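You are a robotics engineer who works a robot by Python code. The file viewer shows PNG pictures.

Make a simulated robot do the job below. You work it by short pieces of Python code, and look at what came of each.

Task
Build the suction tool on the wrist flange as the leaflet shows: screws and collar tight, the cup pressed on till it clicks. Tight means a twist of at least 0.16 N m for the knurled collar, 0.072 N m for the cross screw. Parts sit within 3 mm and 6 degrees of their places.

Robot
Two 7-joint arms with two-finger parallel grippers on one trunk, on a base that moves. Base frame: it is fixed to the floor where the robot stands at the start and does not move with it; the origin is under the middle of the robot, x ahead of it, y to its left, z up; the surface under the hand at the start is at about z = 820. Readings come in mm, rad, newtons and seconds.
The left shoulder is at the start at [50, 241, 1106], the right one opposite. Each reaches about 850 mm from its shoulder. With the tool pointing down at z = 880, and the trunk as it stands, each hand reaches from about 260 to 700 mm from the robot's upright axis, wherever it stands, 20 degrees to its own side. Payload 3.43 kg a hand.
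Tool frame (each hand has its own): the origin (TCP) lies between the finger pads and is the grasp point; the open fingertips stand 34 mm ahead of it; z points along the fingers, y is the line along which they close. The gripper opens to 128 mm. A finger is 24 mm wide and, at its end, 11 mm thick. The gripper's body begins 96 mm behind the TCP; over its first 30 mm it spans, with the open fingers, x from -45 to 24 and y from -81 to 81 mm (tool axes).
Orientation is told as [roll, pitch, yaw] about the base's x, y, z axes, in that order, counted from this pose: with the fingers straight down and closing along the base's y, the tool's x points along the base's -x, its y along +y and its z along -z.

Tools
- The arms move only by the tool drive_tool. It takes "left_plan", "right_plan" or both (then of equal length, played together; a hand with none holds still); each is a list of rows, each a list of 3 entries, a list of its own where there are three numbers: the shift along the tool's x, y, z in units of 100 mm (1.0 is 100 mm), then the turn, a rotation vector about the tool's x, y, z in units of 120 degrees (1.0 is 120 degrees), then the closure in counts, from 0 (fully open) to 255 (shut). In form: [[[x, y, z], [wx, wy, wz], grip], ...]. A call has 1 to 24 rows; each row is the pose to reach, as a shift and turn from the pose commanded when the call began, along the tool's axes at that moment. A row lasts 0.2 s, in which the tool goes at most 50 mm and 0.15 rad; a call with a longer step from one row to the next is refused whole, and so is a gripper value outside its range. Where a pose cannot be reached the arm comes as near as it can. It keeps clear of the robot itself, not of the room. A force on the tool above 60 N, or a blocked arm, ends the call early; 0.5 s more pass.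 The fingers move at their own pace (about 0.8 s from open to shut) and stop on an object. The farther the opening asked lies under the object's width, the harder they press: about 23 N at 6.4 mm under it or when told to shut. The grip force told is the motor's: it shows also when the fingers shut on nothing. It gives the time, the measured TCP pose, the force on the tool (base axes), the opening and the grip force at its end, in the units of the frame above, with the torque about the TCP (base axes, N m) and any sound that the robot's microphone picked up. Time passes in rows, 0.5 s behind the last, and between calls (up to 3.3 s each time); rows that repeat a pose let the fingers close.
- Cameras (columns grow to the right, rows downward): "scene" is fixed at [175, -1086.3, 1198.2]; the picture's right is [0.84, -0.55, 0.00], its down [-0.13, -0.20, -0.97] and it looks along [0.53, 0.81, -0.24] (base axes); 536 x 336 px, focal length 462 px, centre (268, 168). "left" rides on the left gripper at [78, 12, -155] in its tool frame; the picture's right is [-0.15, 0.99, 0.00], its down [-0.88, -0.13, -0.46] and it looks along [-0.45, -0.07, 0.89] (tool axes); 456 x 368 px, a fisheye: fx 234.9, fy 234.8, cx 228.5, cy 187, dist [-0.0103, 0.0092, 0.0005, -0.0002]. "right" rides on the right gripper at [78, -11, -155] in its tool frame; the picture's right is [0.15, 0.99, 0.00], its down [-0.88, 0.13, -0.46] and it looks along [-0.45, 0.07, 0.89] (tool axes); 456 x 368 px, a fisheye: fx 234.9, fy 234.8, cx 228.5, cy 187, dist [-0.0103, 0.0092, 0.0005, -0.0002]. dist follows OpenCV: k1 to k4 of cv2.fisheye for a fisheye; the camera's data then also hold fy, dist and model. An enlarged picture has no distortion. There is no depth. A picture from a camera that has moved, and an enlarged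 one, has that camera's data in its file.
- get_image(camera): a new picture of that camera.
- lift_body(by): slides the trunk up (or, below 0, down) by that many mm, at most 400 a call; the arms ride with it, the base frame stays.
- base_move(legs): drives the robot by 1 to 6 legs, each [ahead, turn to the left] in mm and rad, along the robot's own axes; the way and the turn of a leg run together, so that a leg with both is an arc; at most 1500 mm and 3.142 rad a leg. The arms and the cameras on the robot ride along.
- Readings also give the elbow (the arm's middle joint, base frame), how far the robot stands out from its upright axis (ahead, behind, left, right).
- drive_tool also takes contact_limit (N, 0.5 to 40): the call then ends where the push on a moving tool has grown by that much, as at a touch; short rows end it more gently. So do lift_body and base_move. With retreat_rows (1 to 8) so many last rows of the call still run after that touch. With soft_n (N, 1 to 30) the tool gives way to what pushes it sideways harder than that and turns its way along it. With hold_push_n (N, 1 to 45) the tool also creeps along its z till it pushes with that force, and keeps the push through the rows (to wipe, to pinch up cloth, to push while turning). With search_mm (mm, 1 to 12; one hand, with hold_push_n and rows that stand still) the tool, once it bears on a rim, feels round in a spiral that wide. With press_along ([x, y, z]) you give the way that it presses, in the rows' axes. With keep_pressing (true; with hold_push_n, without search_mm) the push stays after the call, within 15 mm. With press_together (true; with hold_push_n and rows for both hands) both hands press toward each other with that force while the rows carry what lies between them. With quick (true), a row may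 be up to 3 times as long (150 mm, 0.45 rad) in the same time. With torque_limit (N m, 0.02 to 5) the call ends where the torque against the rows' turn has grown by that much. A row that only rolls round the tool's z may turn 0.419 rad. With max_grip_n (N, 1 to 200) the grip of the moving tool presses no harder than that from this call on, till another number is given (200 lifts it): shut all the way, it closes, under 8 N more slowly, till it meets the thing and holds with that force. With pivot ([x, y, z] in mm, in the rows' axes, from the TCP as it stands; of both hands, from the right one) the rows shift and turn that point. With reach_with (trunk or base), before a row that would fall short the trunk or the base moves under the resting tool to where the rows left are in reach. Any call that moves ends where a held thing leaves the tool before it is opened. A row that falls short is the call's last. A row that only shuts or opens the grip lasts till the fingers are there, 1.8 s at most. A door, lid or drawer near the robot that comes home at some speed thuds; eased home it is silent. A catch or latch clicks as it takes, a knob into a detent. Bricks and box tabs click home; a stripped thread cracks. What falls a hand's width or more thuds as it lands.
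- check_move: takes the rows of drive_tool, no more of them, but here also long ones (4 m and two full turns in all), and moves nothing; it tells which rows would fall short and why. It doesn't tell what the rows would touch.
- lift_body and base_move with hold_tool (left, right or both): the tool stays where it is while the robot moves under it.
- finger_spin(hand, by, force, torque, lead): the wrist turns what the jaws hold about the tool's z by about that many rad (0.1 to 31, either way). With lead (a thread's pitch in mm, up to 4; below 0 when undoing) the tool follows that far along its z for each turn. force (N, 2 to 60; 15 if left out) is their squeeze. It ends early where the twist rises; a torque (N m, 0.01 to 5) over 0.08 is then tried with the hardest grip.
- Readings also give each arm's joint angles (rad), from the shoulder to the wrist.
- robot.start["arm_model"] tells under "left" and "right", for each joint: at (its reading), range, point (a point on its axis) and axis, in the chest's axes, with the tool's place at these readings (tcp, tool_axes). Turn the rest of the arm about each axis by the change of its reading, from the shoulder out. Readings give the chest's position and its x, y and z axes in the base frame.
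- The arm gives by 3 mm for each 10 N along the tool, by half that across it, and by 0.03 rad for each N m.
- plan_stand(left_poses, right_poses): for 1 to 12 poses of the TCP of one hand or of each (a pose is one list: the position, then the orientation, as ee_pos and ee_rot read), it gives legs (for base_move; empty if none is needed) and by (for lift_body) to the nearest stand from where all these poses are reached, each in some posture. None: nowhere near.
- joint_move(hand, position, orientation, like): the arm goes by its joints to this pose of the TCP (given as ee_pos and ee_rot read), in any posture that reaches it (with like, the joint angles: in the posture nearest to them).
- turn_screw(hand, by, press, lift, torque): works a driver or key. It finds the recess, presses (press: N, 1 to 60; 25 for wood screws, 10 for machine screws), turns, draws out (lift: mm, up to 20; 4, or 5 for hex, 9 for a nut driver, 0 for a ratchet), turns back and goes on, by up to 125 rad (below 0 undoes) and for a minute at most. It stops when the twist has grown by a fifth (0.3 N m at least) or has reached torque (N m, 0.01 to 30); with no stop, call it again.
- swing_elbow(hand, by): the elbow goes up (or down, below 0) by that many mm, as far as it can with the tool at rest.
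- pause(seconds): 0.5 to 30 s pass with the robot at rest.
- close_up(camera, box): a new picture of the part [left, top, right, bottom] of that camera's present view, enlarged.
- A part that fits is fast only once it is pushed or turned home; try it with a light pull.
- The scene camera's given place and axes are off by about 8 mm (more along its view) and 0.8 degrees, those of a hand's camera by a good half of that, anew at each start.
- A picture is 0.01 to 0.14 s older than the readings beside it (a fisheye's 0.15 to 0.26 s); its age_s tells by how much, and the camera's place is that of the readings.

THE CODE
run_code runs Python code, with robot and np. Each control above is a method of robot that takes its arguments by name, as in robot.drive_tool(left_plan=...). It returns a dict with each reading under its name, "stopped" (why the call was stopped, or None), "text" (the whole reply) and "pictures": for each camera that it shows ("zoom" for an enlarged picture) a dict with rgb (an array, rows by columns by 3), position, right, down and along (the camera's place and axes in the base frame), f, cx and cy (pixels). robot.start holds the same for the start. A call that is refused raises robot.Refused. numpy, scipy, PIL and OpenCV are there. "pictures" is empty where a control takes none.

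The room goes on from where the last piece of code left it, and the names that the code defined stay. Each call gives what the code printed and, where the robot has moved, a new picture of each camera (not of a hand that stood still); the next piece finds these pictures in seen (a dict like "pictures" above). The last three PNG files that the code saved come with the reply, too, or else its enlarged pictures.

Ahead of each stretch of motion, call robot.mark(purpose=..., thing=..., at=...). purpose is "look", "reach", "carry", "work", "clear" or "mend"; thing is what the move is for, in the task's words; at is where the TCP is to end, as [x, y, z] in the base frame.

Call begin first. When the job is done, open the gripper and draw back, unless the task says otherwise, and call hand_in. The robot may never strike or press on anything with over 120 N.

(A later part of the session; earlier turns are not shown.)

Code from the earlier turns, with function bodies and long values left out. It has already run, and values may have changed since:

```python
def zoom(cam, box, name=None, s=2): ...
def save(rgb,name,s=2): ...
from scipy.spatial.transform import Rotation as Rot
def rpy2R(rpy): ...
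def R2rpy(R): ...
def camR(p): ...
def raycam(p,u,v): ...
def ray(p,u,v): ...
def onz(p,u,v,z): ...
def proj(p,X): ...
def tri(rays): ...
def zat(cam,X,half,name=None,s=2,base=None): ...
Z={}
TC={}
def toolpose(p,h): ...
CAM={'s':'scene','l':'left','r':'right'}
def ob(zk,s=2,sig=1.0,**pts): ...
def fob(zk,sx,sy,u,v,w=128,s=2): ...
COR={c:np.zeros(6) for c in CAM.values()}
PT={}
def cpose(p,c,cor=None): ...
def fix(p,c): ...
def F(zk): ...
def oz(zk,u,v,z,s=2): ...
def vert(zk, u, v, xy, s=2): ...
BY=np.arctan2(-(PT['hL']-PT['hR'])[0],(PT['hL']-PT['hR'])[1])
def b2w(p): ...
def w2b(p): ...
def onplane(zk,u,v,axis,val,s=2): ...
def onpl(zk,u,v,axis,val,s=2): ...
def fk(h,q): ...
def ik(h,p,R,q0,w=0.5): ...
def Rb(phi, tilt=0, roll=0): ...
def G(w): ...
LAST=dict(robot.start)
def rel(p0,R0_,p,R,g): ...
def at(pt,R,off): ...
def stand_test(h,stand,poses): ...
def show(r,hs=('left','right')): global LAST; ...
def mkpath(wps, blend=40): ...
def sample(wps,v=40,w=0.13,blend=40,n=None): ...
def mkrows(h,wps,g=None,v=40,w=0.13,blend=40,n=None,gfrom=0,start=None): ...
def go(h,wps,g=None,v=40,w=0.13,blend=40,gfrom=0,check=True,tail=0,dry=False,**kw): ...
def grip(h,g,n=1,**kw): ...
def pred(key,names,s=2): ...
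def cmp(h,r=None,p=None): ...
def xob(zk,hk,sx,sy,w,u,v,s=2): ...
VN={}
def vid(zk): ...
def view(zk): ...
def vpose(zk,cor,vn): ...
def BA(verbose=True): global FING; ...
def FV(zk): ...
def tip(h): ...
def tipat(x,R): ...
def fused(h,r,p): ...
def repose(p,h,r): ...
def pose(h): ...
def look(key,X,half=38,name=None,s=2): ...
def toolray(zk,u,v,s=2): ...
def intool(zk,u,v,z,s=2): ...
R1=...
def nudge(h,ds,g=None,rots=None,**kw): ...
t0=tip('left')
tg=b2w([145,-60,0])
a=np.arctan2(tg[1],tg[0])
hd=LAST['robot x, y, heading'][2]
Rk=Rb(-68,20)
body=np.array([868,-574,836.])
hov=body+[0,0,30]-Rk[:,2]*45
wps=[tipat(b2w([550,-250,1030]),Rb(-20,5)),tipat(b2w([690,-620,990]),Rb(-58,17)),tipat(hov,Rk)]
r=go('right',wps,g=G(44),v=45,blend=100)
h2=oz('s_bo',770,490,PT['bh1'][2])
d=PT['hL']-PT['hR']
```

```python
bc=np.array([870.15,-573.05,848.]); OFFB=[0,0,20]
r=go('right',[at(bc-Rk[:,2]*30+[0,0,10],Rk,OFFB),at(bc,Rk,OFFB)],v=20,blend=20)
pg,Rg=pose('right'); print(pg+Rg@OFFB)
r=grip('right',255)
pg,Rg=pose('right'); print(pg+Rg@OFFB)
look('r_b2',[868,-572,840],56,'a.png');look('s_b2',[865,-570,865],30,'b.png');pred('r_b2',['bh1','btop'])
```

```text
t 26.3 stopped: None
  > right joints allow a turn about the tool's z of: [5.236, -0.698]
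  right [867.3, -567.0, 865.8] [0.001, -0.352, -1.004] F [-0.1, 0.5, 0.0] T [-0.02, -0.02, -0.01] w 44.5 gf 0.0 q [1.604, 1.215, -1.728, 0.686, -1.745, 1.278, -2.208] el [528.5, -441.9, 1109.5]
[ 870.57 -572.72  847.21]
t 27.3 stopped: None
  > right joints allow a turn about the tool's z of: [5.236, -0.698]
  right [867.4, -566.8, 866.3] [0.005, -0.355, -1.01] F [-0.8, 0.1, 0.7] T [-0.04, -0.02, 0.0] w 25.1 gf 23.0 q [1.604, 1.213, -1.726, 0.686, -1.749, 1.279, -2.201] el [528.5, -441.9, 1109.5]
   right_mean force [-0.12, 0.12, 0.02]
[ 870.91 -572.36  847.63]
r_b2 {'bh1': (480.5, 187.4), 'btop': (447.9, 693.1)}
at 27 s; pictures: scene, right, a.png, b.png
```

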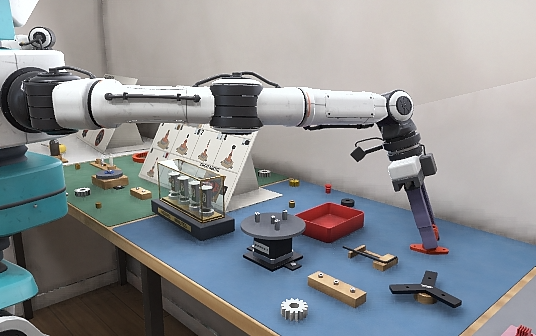

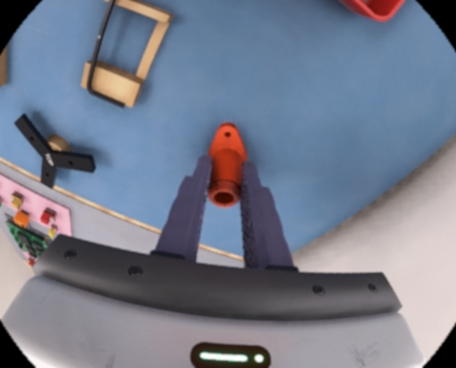

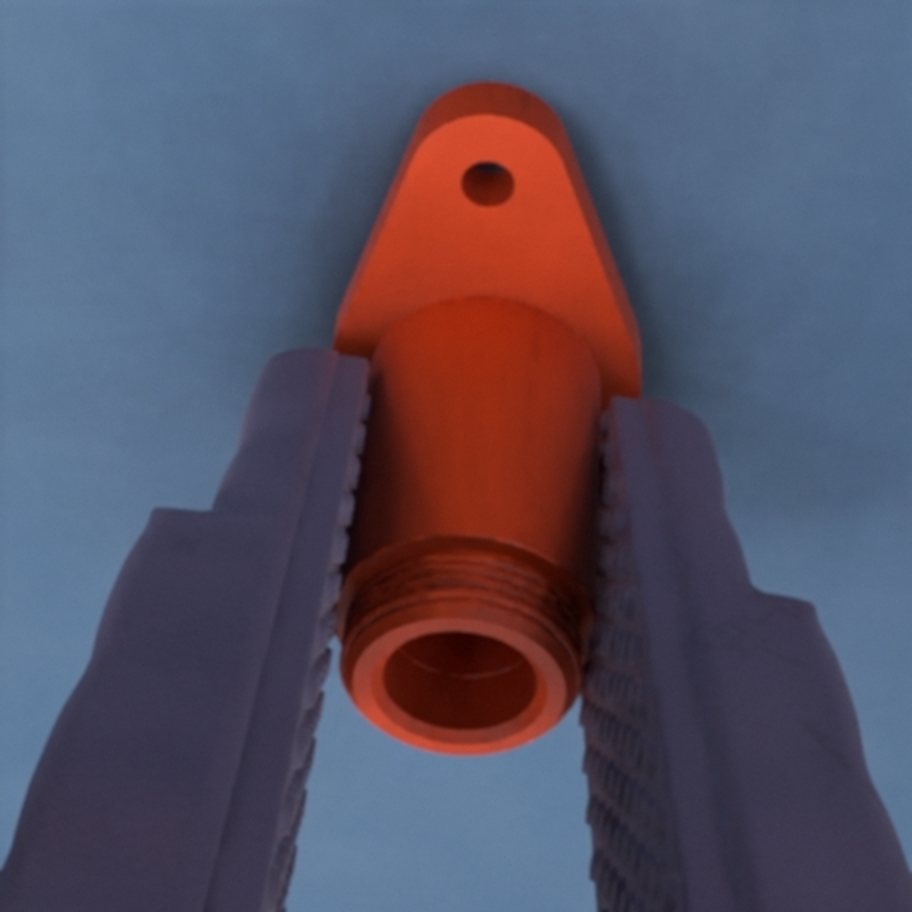

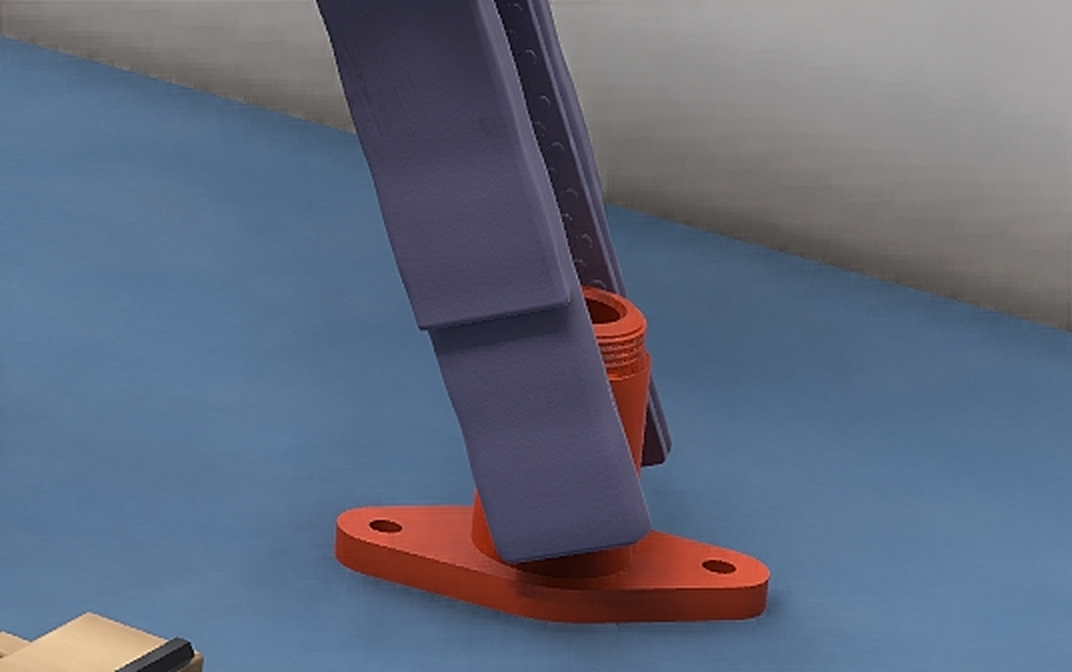

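```python
fob('r_b2',1,-1,369,359,25.1);fob('r_b2',1,1,611,396,25.1)
b1,bt=oz('r_b2',488,184,825.6),oz('r_b2',460.5,686.5,869.7); print(b1,bt,np.degrees(np.arctan2(*(b1-bt)[1::-1])))
OFFB=Rg.T@(np.array([bt[0],bt[1],820.7])-pg); print(OFFB)   # centre of the body's underside, tool frame
Rz=lambda d: Rot.from_euler('z',d,degrees=True).as_matrix()
Rp=Rz(151.2)@Rg
FL=(PT['hL']+PT['hR'])/2
robot.mark(purpose='carry',thing='orange body',at=at(FL,Rp,OFFB)[0].tolist())
r=go('right',[at([866,-568,885],Rg,OFFB),at(b2w([600,-450,990]),Rz(62)@Rg,OFFB)],v=42,blend=40)
if r:
    look('r_c0',[930,-240,830],56,'c.png')
    r=go('right',[at(b2w([540,-170,990]),Rz(110)@Rg,OFFB),at(FL+[0,-25,75],Rz(148)@Rg,OFFB),at(FL+[0,0,13],Rp,OFFB)],v=40,blend=60)
if r:
    look('s_b3',FL+[0,0,22],16,'a.png');look('l_b3',FL+[0,0,20],32,'b.png');look('r_b3',FL+[0,0,25],60)
```

```text
[ 853.4  -551.22  825.6 ] [ 870.43 -571.45  869.7 ] 130.10116619005882
[10.31 -0.05 44.9 ]
t 30.3 stopped: None
  > right joints allow a turn about the tool's z of: [5.411, -0.524]
  right [665.6, -338.3, 1037.9] [0.002, -0.351, 0.078] F [-0.5, 0.0, 1.1] T [0.06, 0.04, 0.0] w 25.1 gf 22.9 q [1.976, 1.691, -1.374, 2.075, -1.553, 1.852, -2.456] el [405.2, -525.6, 1100.5]
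t 34.4 stopped: None
  > right joints allow a turn about the tool's z of: [6.283, -0.175]
  right [474.8, 208.2, 913.5] [0.003, -0.361, 1.632] F [0.3, 1.0, -0.5] T [0.02, 0.0, -0.02] w 25.1 gf 22.6 q [1.731, 0.206, -1.641, 1.824, -1.573, 1.164, -2.717] el [593.7, -155.3, 1155.5]
at 34 s; pictures: scene, right, c.png, a.png, b.png
```

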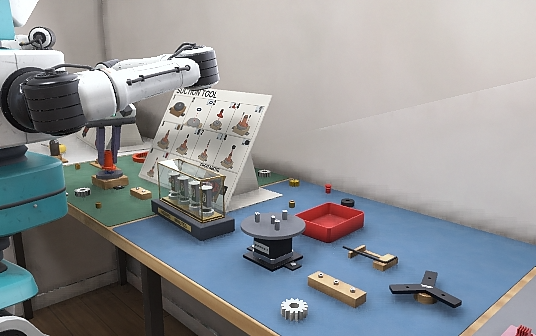

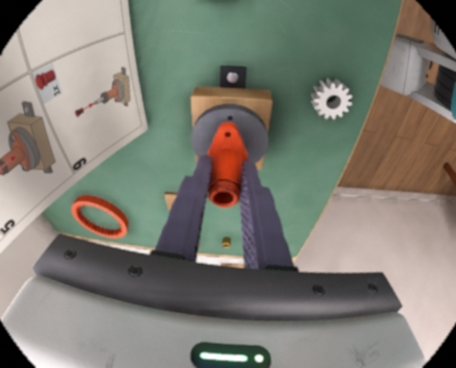

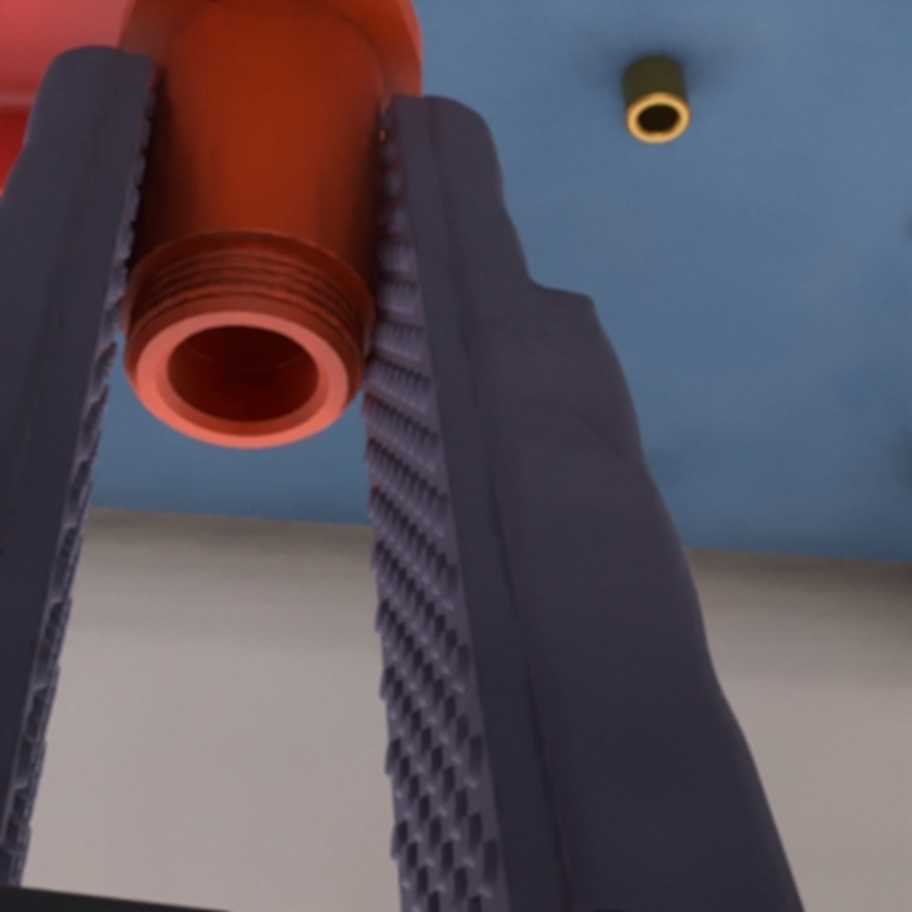

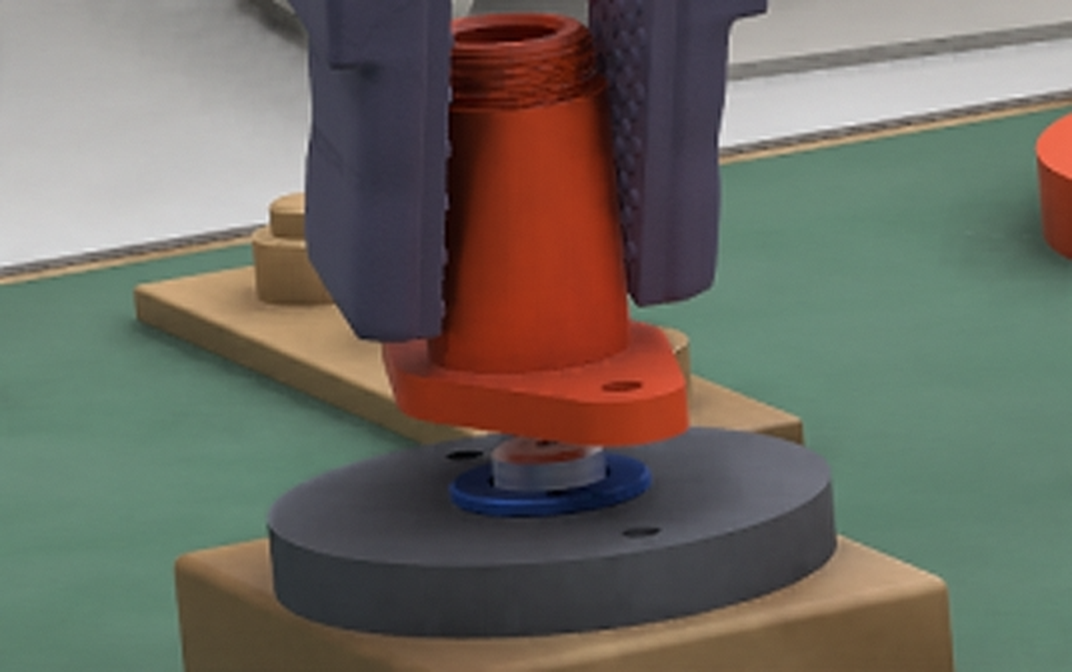

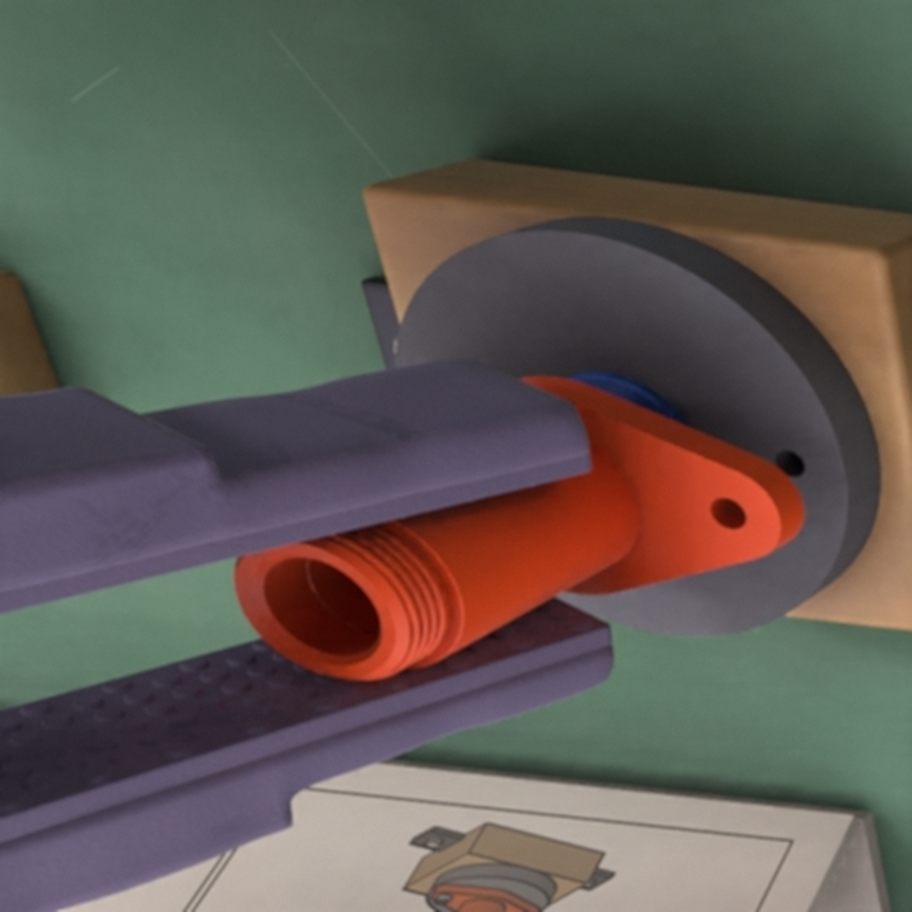

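```python
save(Z['r_b3']['rgb'],'a.png');pred('r_b3',['hR','bFR','bBR']);pred('l_b3',['hL','bFR','bFL']);pred('s_b3',['hL','hR'])
```

```text
r_b3 {'hR': (478.8, 163.4), 'bFR': (796.1, 11.8), 'bBR': (179.7, -19.4)}
l_b3 {'hL': (790.6, 460.4), 'bFR': (362.6, 185.0), 'bFL': (886.2, 248.8)}
s_b3 {'hL': (464.1, 454.9), 'hR': (640.8, 531.9)}
at 34 s; pictures: a.png
```

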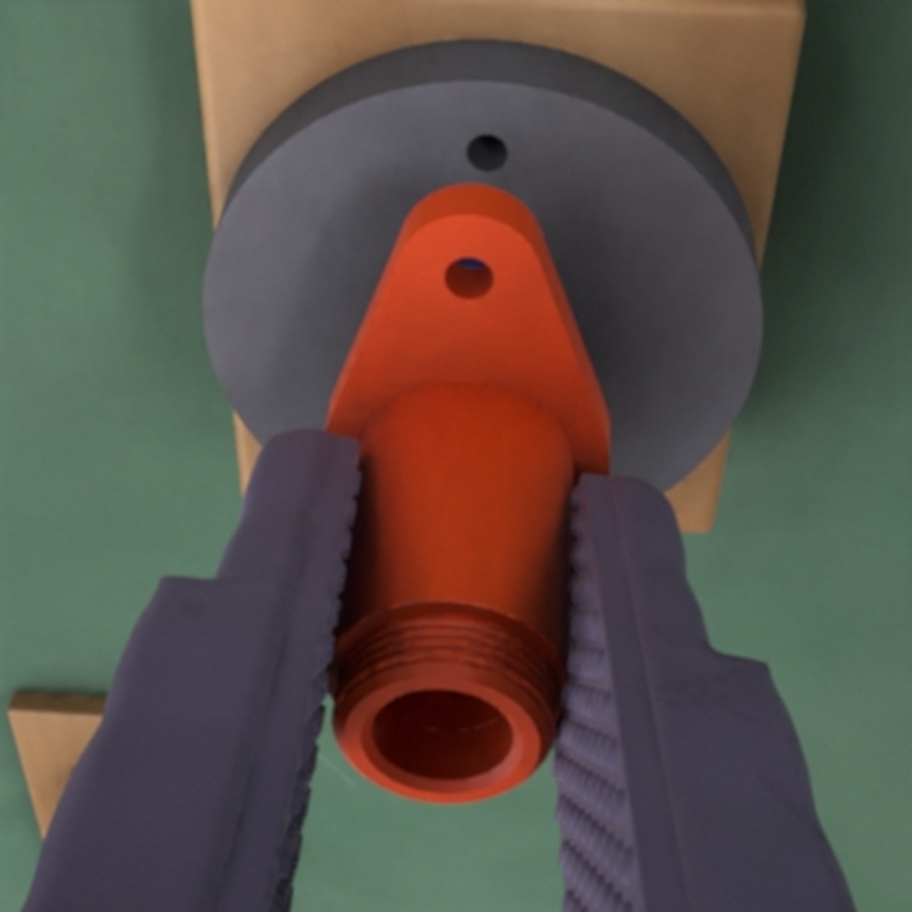

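```python
ob('r_b3',hR=(487,152.5),b3h=(469,278),b3t=(443,740),sBR=(9,711))
ob('l_b3',hL=(790,463.5),b3t=(318,606),bFR=(362,188))
ob('s_b3',hL=(464,455),hR=(641,532),b3h=(621.5,386.5),b3t=(509,32))
xob('s_b3','r_b3',1,1,25.1,441,336);xob('s_b3','r_b3',1,-1,25.1,638,308)
xob('l_b3','r_b3',-1,1,25.1,593,471);xob('l_b3','r_b3',-1,-1,25.1,610,626)
BA(['nip','hL','hR','b3h','b3t'])
def ozv(zk,u,v,z,s=2): return onz(FV(zk),u/s,v/s,z)
bL=ozv('l_b3',728.5,513.5,PT['b3h'][2]+0.3); d=bL-PT['b3h']; print(bL,np.linalg.norm(d),np.degrees(np.arctan2(d[1],d[0])),(bL+PT['b3h'])/2,(PT['hL']+PT['hR'])/2)
```

```text
scene [-3.98 -0.6  -9.04] [-0.75 -0.39 -0.02] sd [2.1  2.3  2.16] [0.11 0.08 0.12]
left [ 0.5   2.34 -1.4 ] [ 0.23 -0.4   0.55] sd [0.42 0.5  0.56] [0.12 0.11 0.06]
right [ 2.52 -2.87  3.75] [ 0.04 -0.11 -0.6 ] sd [0.36 0.55 0.55] [0.14 0.09 0.06]
fing [11.78  0.77 33.72] cost 53.1
big []
nip [475.01 212.31 861.06] [0.34 0.36 0.65]
hL [470.2  238.77 854.16] [0.33 0.37 0.63]
hR [479.83 185.76 854.05] [0.33 0.35 0.64]
b3h [479.98 189.13 873.38] [0.39 0.62 0.73]
b3t [475.07 214.21 917.87] [0.39 0.5  0.65]
[471.1  240.48 873.68] 52.10370631025915 99.81456379279707 [475.54 214.81 873.53] [475.01 212.27 854.1 ]
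at 34 s; pictures: none, as the robot has not moved
```

```python
rz=[0,0,np.radians(0.4)]
r=nudge('right',[[-0.45,-2.4,-3],[-0.45,-2.4,-6],[-0.45,-2.4,-9],[-0.45,-2.4,-12],[-0.45,-2.4,-14],[-0.45,-2.4,-15.5]],rots=[rz]*6,contact_limit=6)
look('s_b4',FL+[0,0,22],16,'a.png');look('l_b4',FL+[0,0,20],32,'b.png',1.5);look('r_b4',PT['hR']+[0,8,5],38,'c.png',1.5)
```

```text
t 35.9 stopped: None
  > right joints allow a turn about the tool's z of: [5.76, -0.175]
  right [475.6, 205.4, 898.8] [0.002, -0.358, 1.63] F [-1.1, -0.9, 2.8] T [-0.15, 0.04, -0.02] w 25.1 gf 22.9 q [1.71, 0.211, -1.662, 1.834, -1.599, 1.147, -2.709] el [593.9, -156.1, 1148.1]
at 36 s; pictures: scene, right, a.png, b.png, c.png
```

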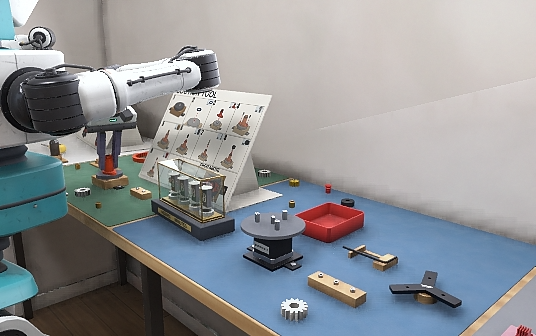

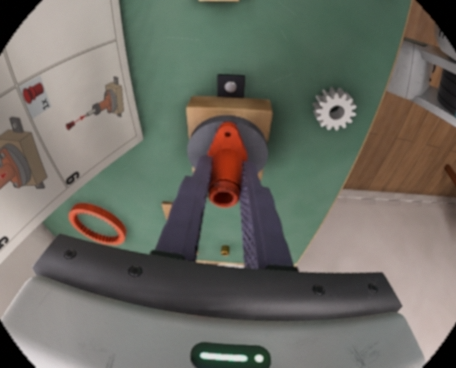

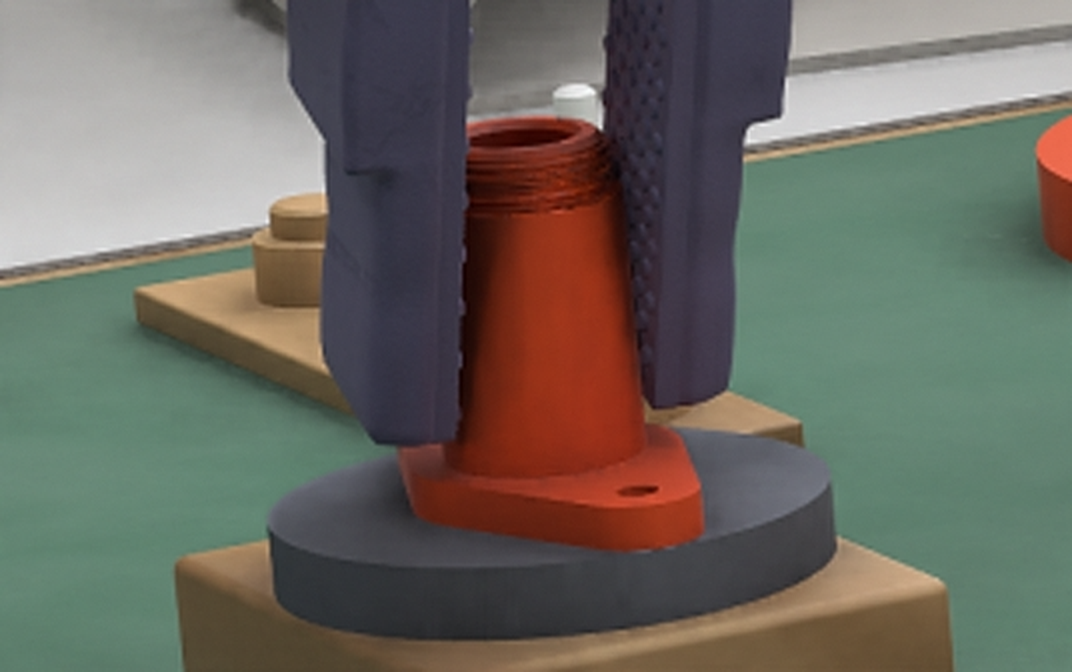

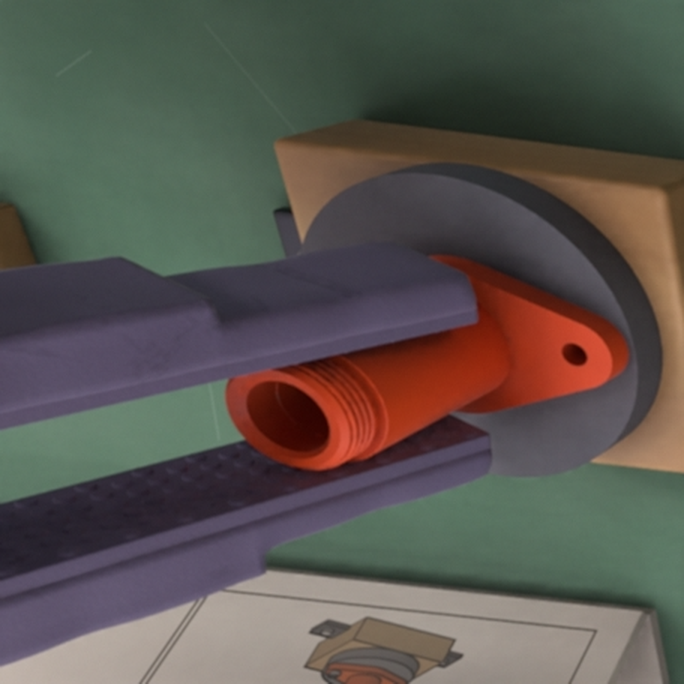

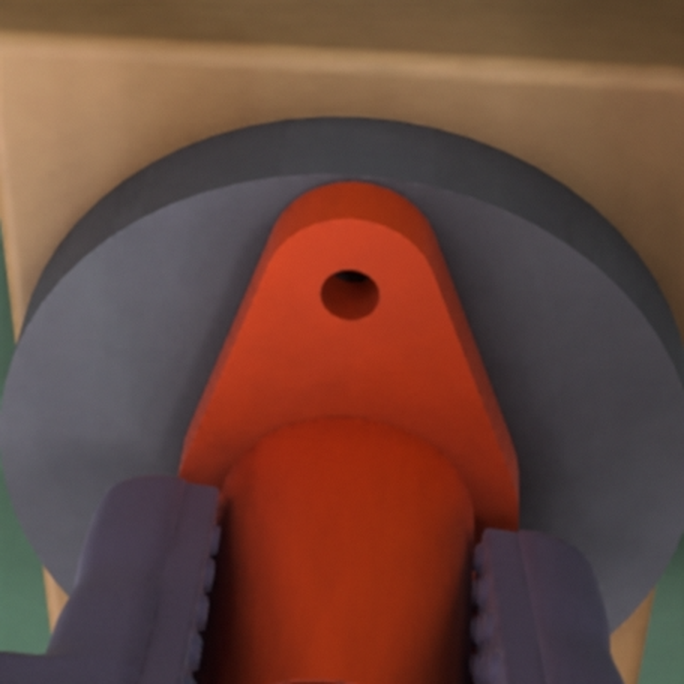

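```python
print(ozv('l_b4',574.5,354.5,859.1,1.5),ozv('l_b3',790,463.5,854.1),PT['hL'])
print(vert('s_b4',637,491,PT['hR']),vert('s_b3',641,532,PT['hR']),vert('s_b4',524,135,PT['nip']), Z['s_b4']['cx'],Z['s_b3']['cx'],Z['s_b4']['cy'],Z['s_b3']['cy'])
print(tri([ray(FV('s_b4'),524/2,135/2),ray(FV('l_b4'),284.5/1.5,417/1.5)]))
```

```text
[470.67 237.05 859.1 ] [470.56 238.26 854.1 ] [470.2  238.77 854.16]
[ -0.07 860.15] [ -0.06 854.19] [  0.71 904.06] 1941.7 1941.7 197.4 196.3
(array([475.01, 210.85, 904.09]), [0.46403731319159647, 0.46845935414931944])
at 36 s; pictures: none, as the robot has not moved
```

```python
robot.mark(purpose='clear',thing='orange body',at=[478,180,965])
r=grip('right',G(38))
t0=tip('right');p0,Rc=pose('right')
Rs=Rb(70)
robot.mark(purpose='reach',thing='first cross screw',at=[510,67,870])
OFFS=np.array([-5,0,34.])
sA=PT['scA'].copy()
r=go('right',[tipat(t0+[0,-12,52],Rc),at([sA[0]-3,sA[1]+15,900],Rs,OFFS),at([sA[0],sA[1],848],Rs,OFFS)],g=G(18),v=28,blend=25,gfrom=5)
print(tip('right'),PT['kFL'],sA)
look('s_s1',sA+[0,0,5],14,'a.png');look('r_s1',sA+[0,0,0],38,'b.png');look('l_s1',FL+[0,0,20],32,'c.png',1.5);pred('r_s1',['scA','scB','kFL','kBL'])
```

```text
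t 36.4 stopped: None
  > right joints allow a turn about the tool's z of: [5.76, -0.175]
  right [476.6, 206.9, 900.0] [0.004, -0.356, 1.637] F [0.0, -0.3, 0.5] T [0.0, 0.03, 0.0] w 37.7 gf 0.1 q [1.707, 0.211, -1.663, 1.831, -1.599, 1.147, -2.721] el [595.2, -154.0, 1147.4]
   right_mean force [-0.15, -0.46, 2.01]
t 38.9 stopped: None
  > right joints allow a turn about the tool's z of: [6.109, -0.349]
  right [509.4, 66.5, 880.4] [0.0, -0.001, 1.401] F [-1.3, 0.0, -0.4] T [0.07, 0.04, 0.0] w 18.0 gf 0.0 q [1.766, 0.41, -1.744, 1.983, -1.442, 1.415, -2.581] el [602.2, -216.9, 1159.8]
[508.66  66.32 846.63] [494.04  85.51 835.51] [510.19  72.05 839.99]
r_s1 {'scA': (472.7, 455.6), 'scB': (382.3, 51.0), 'kFL': (681.0, 584.9), 'kBL': (344.5, 644.0)}
at 39 s; pictures: scene, right, a.png, b.png, c.png
```

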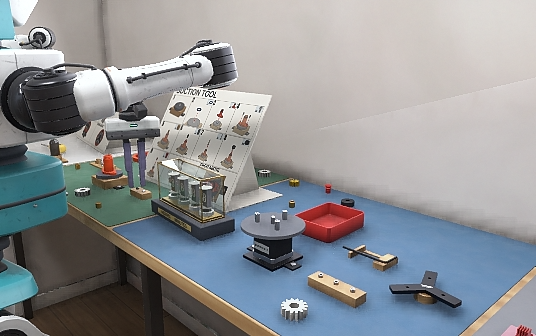

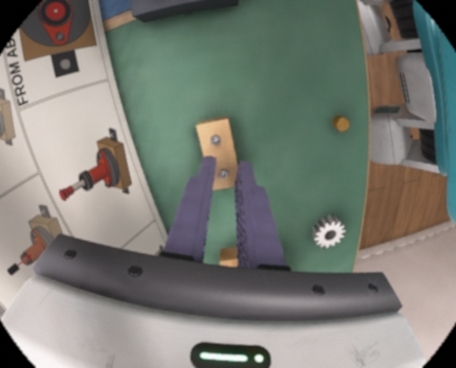

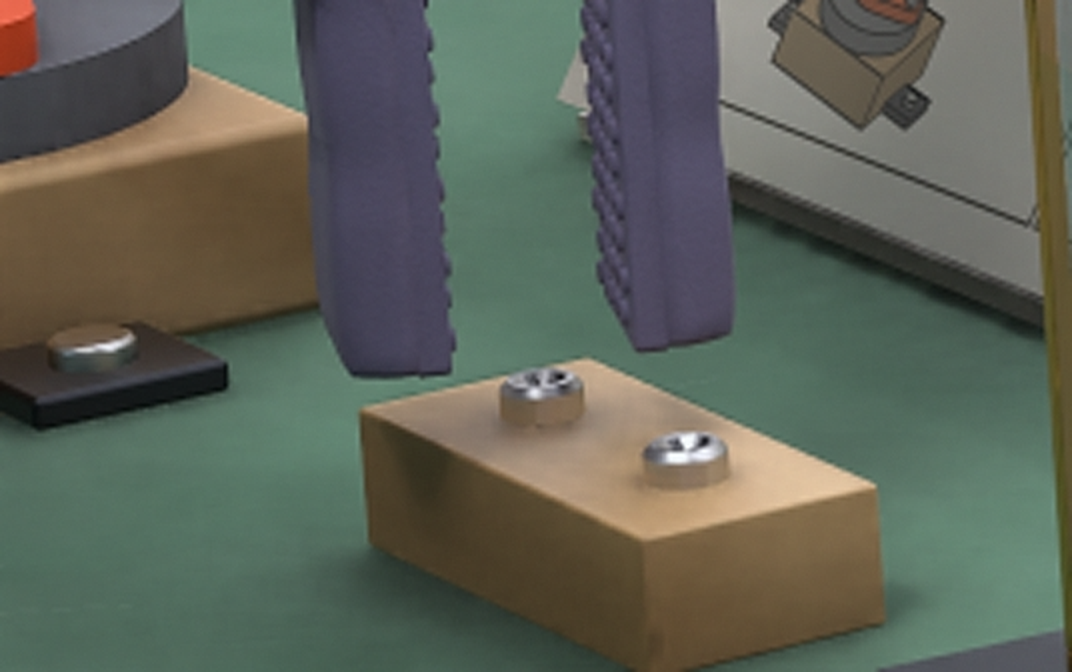

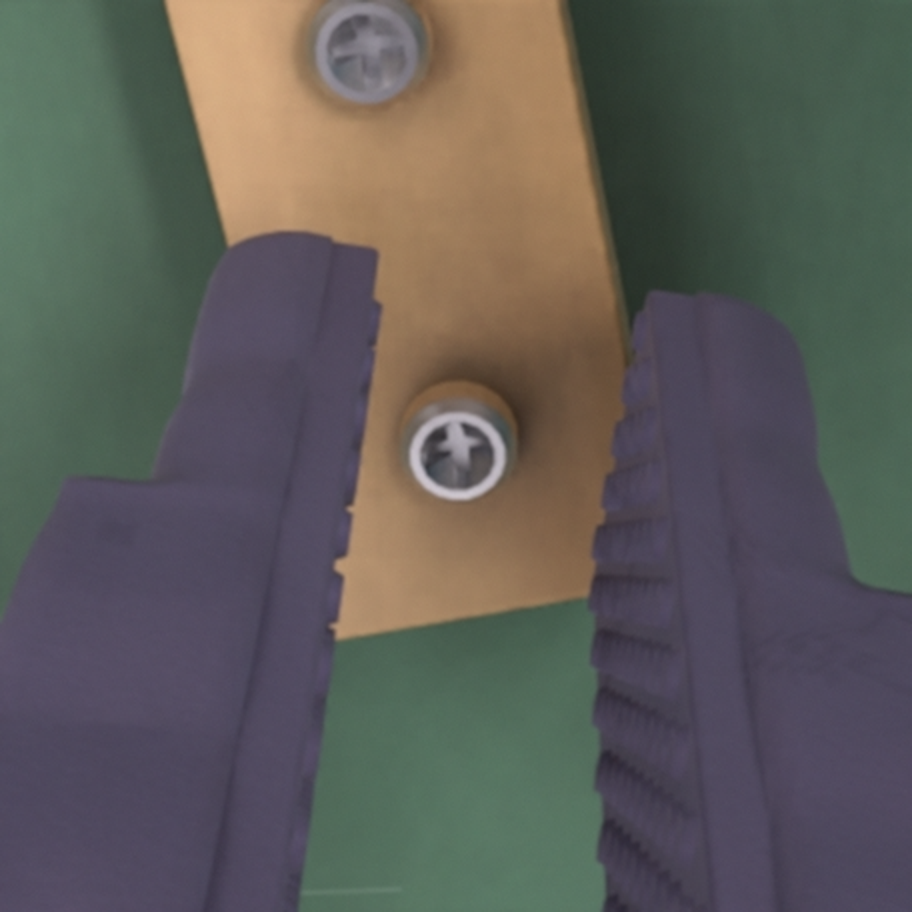

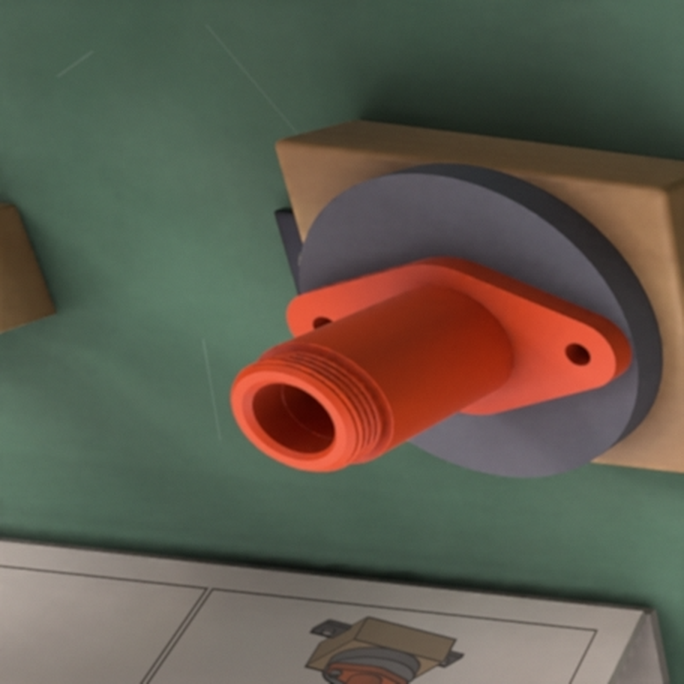

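```python
def vtool(zk):
    h=CAM[zk[0]]; q=FV(zk); Rn,tn=TC[h]; o=tn+Rn@COR[h][:3]; Rc=Rn@Rot.from_rotvec(COR[h][3:]).as_matrix()
    Rt=camR(q)@Rc.T; return q['position']-Rt@o,Rt
def vpt(zk,off): p,R=vtool(zk); return p+R@np.array(off,float)
ob('r_s1',scA=(457.5,456.5),scB=(366.5,53))
fob('r_s1',1,-1,378,249,18);fob('r_s1',1,1,649,290,18)
xob('s_s1','r_s1',1,1,18,452,373);xob('s_s1','r_s1',1,-1,18,638,353)
BA(['scA','scB','kFL','kBL'])
d=PT['scA']-vpt('r_s1',OFFS); zb=np.mean([PT[k][2] for k in ('kFL','kFR','kBL','kBR')]); dz=zb+0.5-vpt('r_s1',OFFS)[2]; print(d,zb,dz)
r=nudge('right',[[d[0],d[1],dz*.4],[d[0],d[1],dz*.75],[d[0],d[1],dz*.93],[d[0],d[1],dz]],contact_limit=3)
look('s_s2',sA+[0,0,5],14,'a.png',1.5);look('r_s2',sA+[0,0,0],38,'b.png',1.5)
```

```text
scene [-3.2   0.35 -9.13] [-0.72 -0.42 -0.01] sd [1.95 2.15 2.07] [0.11 0.08 0.12]
left [ 0.4   2.3  -1.32] [ 0.22 -0.38  0.55] sd [0.41 0.49 0.54] [0.12 0.11 0.06]
right [ 2.57 -3.    3.8 ] [-0.   -0.12 -0.61] sd [0.34 0.53 0.53] [0.14 0.09 0.06]
fing [11.77  0.75 33.72] cost 54.7
big []
scA [510.56  72.2  839.67] [0.4  0.41 0.72]
scB [516.24  40.81 839.61] [0.41 0.41 0.72]
kFL [494.27  85.61 835.24] [0.44 0.46 0.73]
kBL [521.22  90.39 835.66] [0.45 0.46 0.73]
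[ 1.77  1.17 -7.  ] 835.4646363953456 -10.707538627148551
t 39.8 stopped: None
  > right joints allow a turn about the tool's z of: [6.109, -0.349]
  right [510.3, 67.6, 872.0] [0.002, -0.001, 1.401] F [-0.5, -0.3, 0.2] T [0.03, 0.02, -0.03] w 18.0 gf 0.1 q [1.749, 0.407, -1.754, 1.972, -1.461, 1.403, -2.585] el [603.7, -214.1, 1157.8]
at 40 s; pictures: scene, right, a.png, b.png
```

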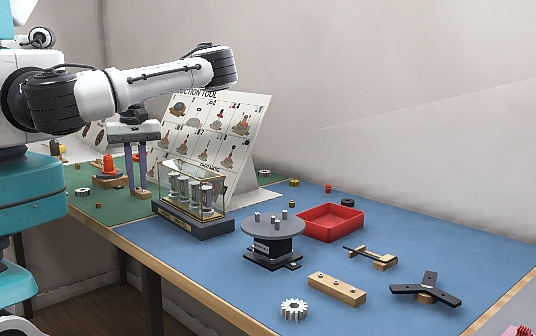

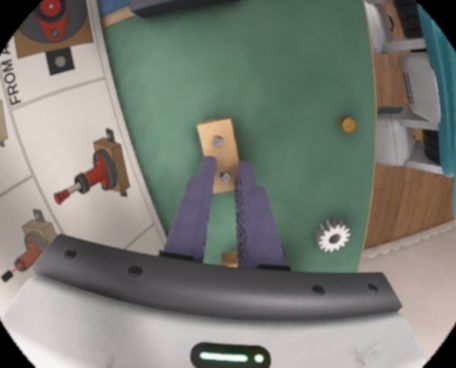

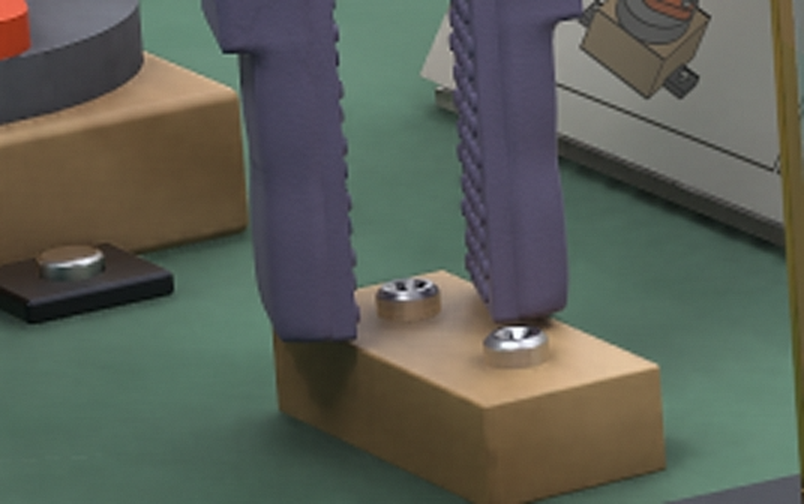

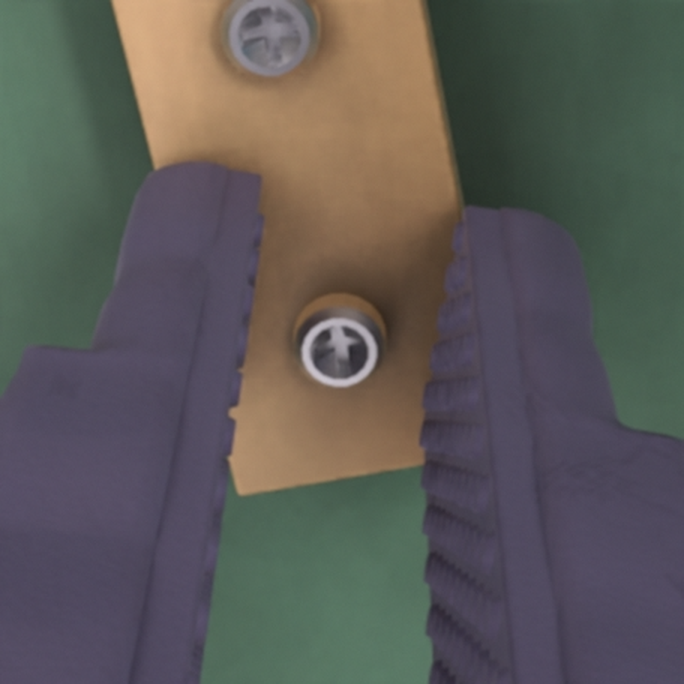

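```python
r=nudge('right',[[0,0,-1.3],[0,0,-2.2]],contact_limit=3)
look('s_s2',sA+[0,0,5],14,'a.png',1.5)
if r['right_ee_pos'][2]<870.8:
    r=grip('right',255,max_grip_n=15)
    look('s_s3',sA+[0,0,5],14,'c.png',1.5);look('r_s3',sA+[0,0,0],38,'b.png',1.5)
```

```text
t 41.0 stopped: stopped in row 2 (right hand): the force on the tool changed by as much as was asked; the commanded pose now lies on the row's line, as far along as the tool got
  > right joints allow a turn about the tool's z of: [6.109, -0.349]
  > stopped in row 2 (right hand): the force on the tool changed by as much as was asked; the commanded pose now lies on the row's line, as far along as the tool got
  right [510.8, 68.2, 870.1] [0.0, -0.001, 1.401] F [0.3, -0.5, 0.5] T [-0.01, -0.06, -0.02] w 18.0 gf 0.1 q [1.747, 0.405, -1.756, 1.972, -1.464, 1.403, -2.583] el [605.3, -212.9, 1152.5]
t 42.0 stopped: None
  > right joints allow a turn about the tool's z of: [6.109, -0.349]
  right [510.8, 68.1, 870.1] [0.002, -0.001, 1.401] F [0.6, 0.8, 0.2] T [0.0, -0.02, 0.0] w 8.1 gf 16.9 q [1.747, 0.405, -1.756, 1.974, -1.464, 1.403, -2.583] el [605.3, -212.9, 1152.5]
   right_mean force [-0.15, -0.04, 0.23]
at 42 s; pictures: scene, right, a.png, c.png, b.png
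```

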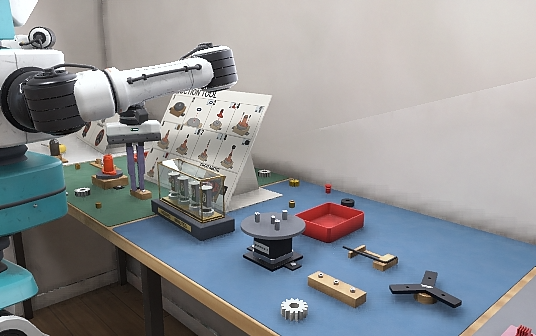

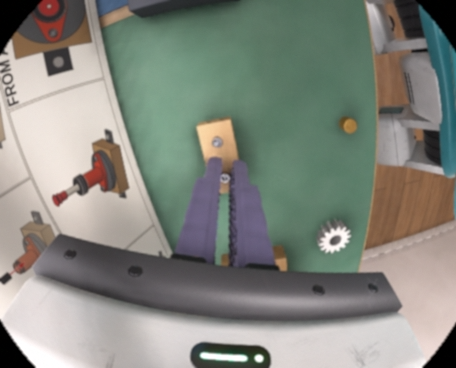

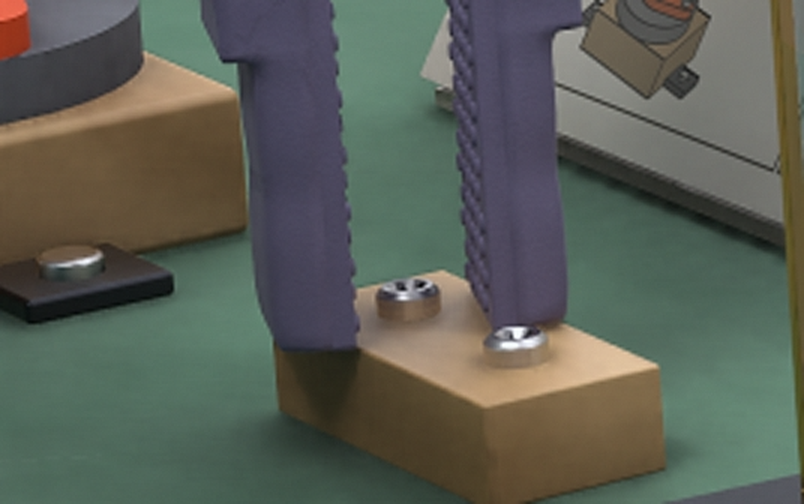

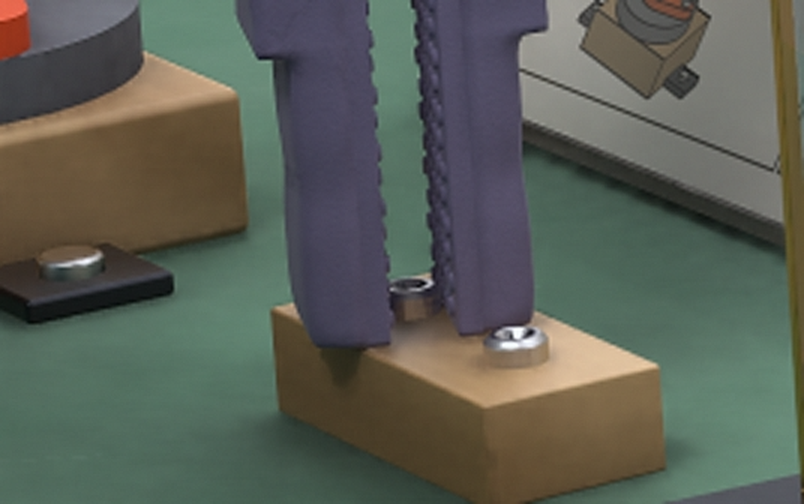

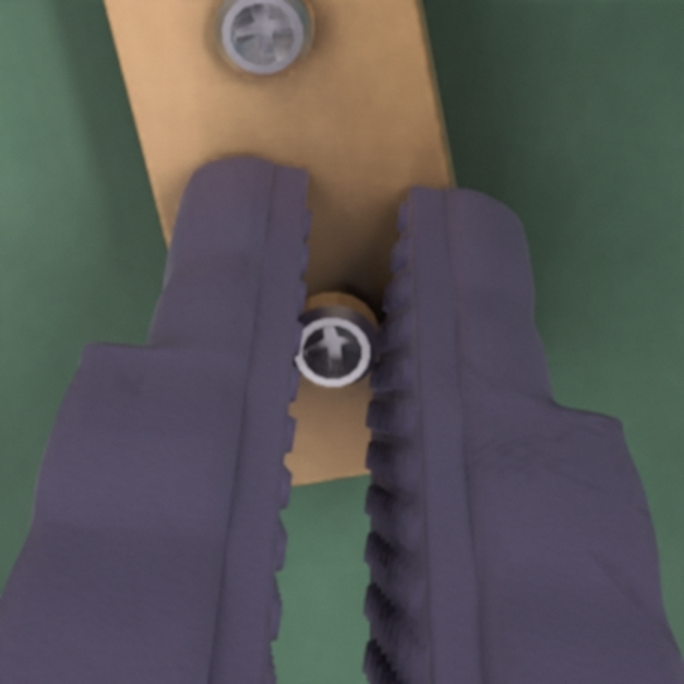

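```python
o=intool('r_s3',333,352.5,30.4,1.5); print(o); OFFS=np.array([o[0],o[1],34.])
hR=np.array([479.8,185.8,860.1])
robot.mark(purpose='carry',thing='first cross screw',at=at(hR+[0,0,6],Rs,OFFS)[0].tolist())
p0,Rc=pose('right'); s0=p0+Rc@OFFS
r=go('right',[at(s0+[0,0,50],Rc,OFFS),at(hR+[4,-20,27],Rs,OFFS),at(hR+[0,0,18],Rs,OFFS)],v=18,blend=22)
look('s_s4',hR+[0,0,10],14,'a.png');look('r_s4',hR+[0,5,8],38,'b.png');look('l_s4',FL+[0,0,20],32,'c.png',1.5)
```

```text
[-5.09  0.09 30.4 ]
t 44.6 stopped: None
  > right joints allow a turn about the tool's z of: [5.76, -0.349]
  right [479.3, 180.8, 914.1] [0.0, -0.002, 1.401] F [-0.2, 0.0, 0.1] T [0.01, -0.02, 0.0] w 8.2 gf 12.6 q [1.792, 0.038, -1.667, 1.597, -1.351, 1.478, -2.59] el [571.9, -104.4, 1172.6]
at 45 s; pictures: scene, right, a.png, b.png, c.png
```

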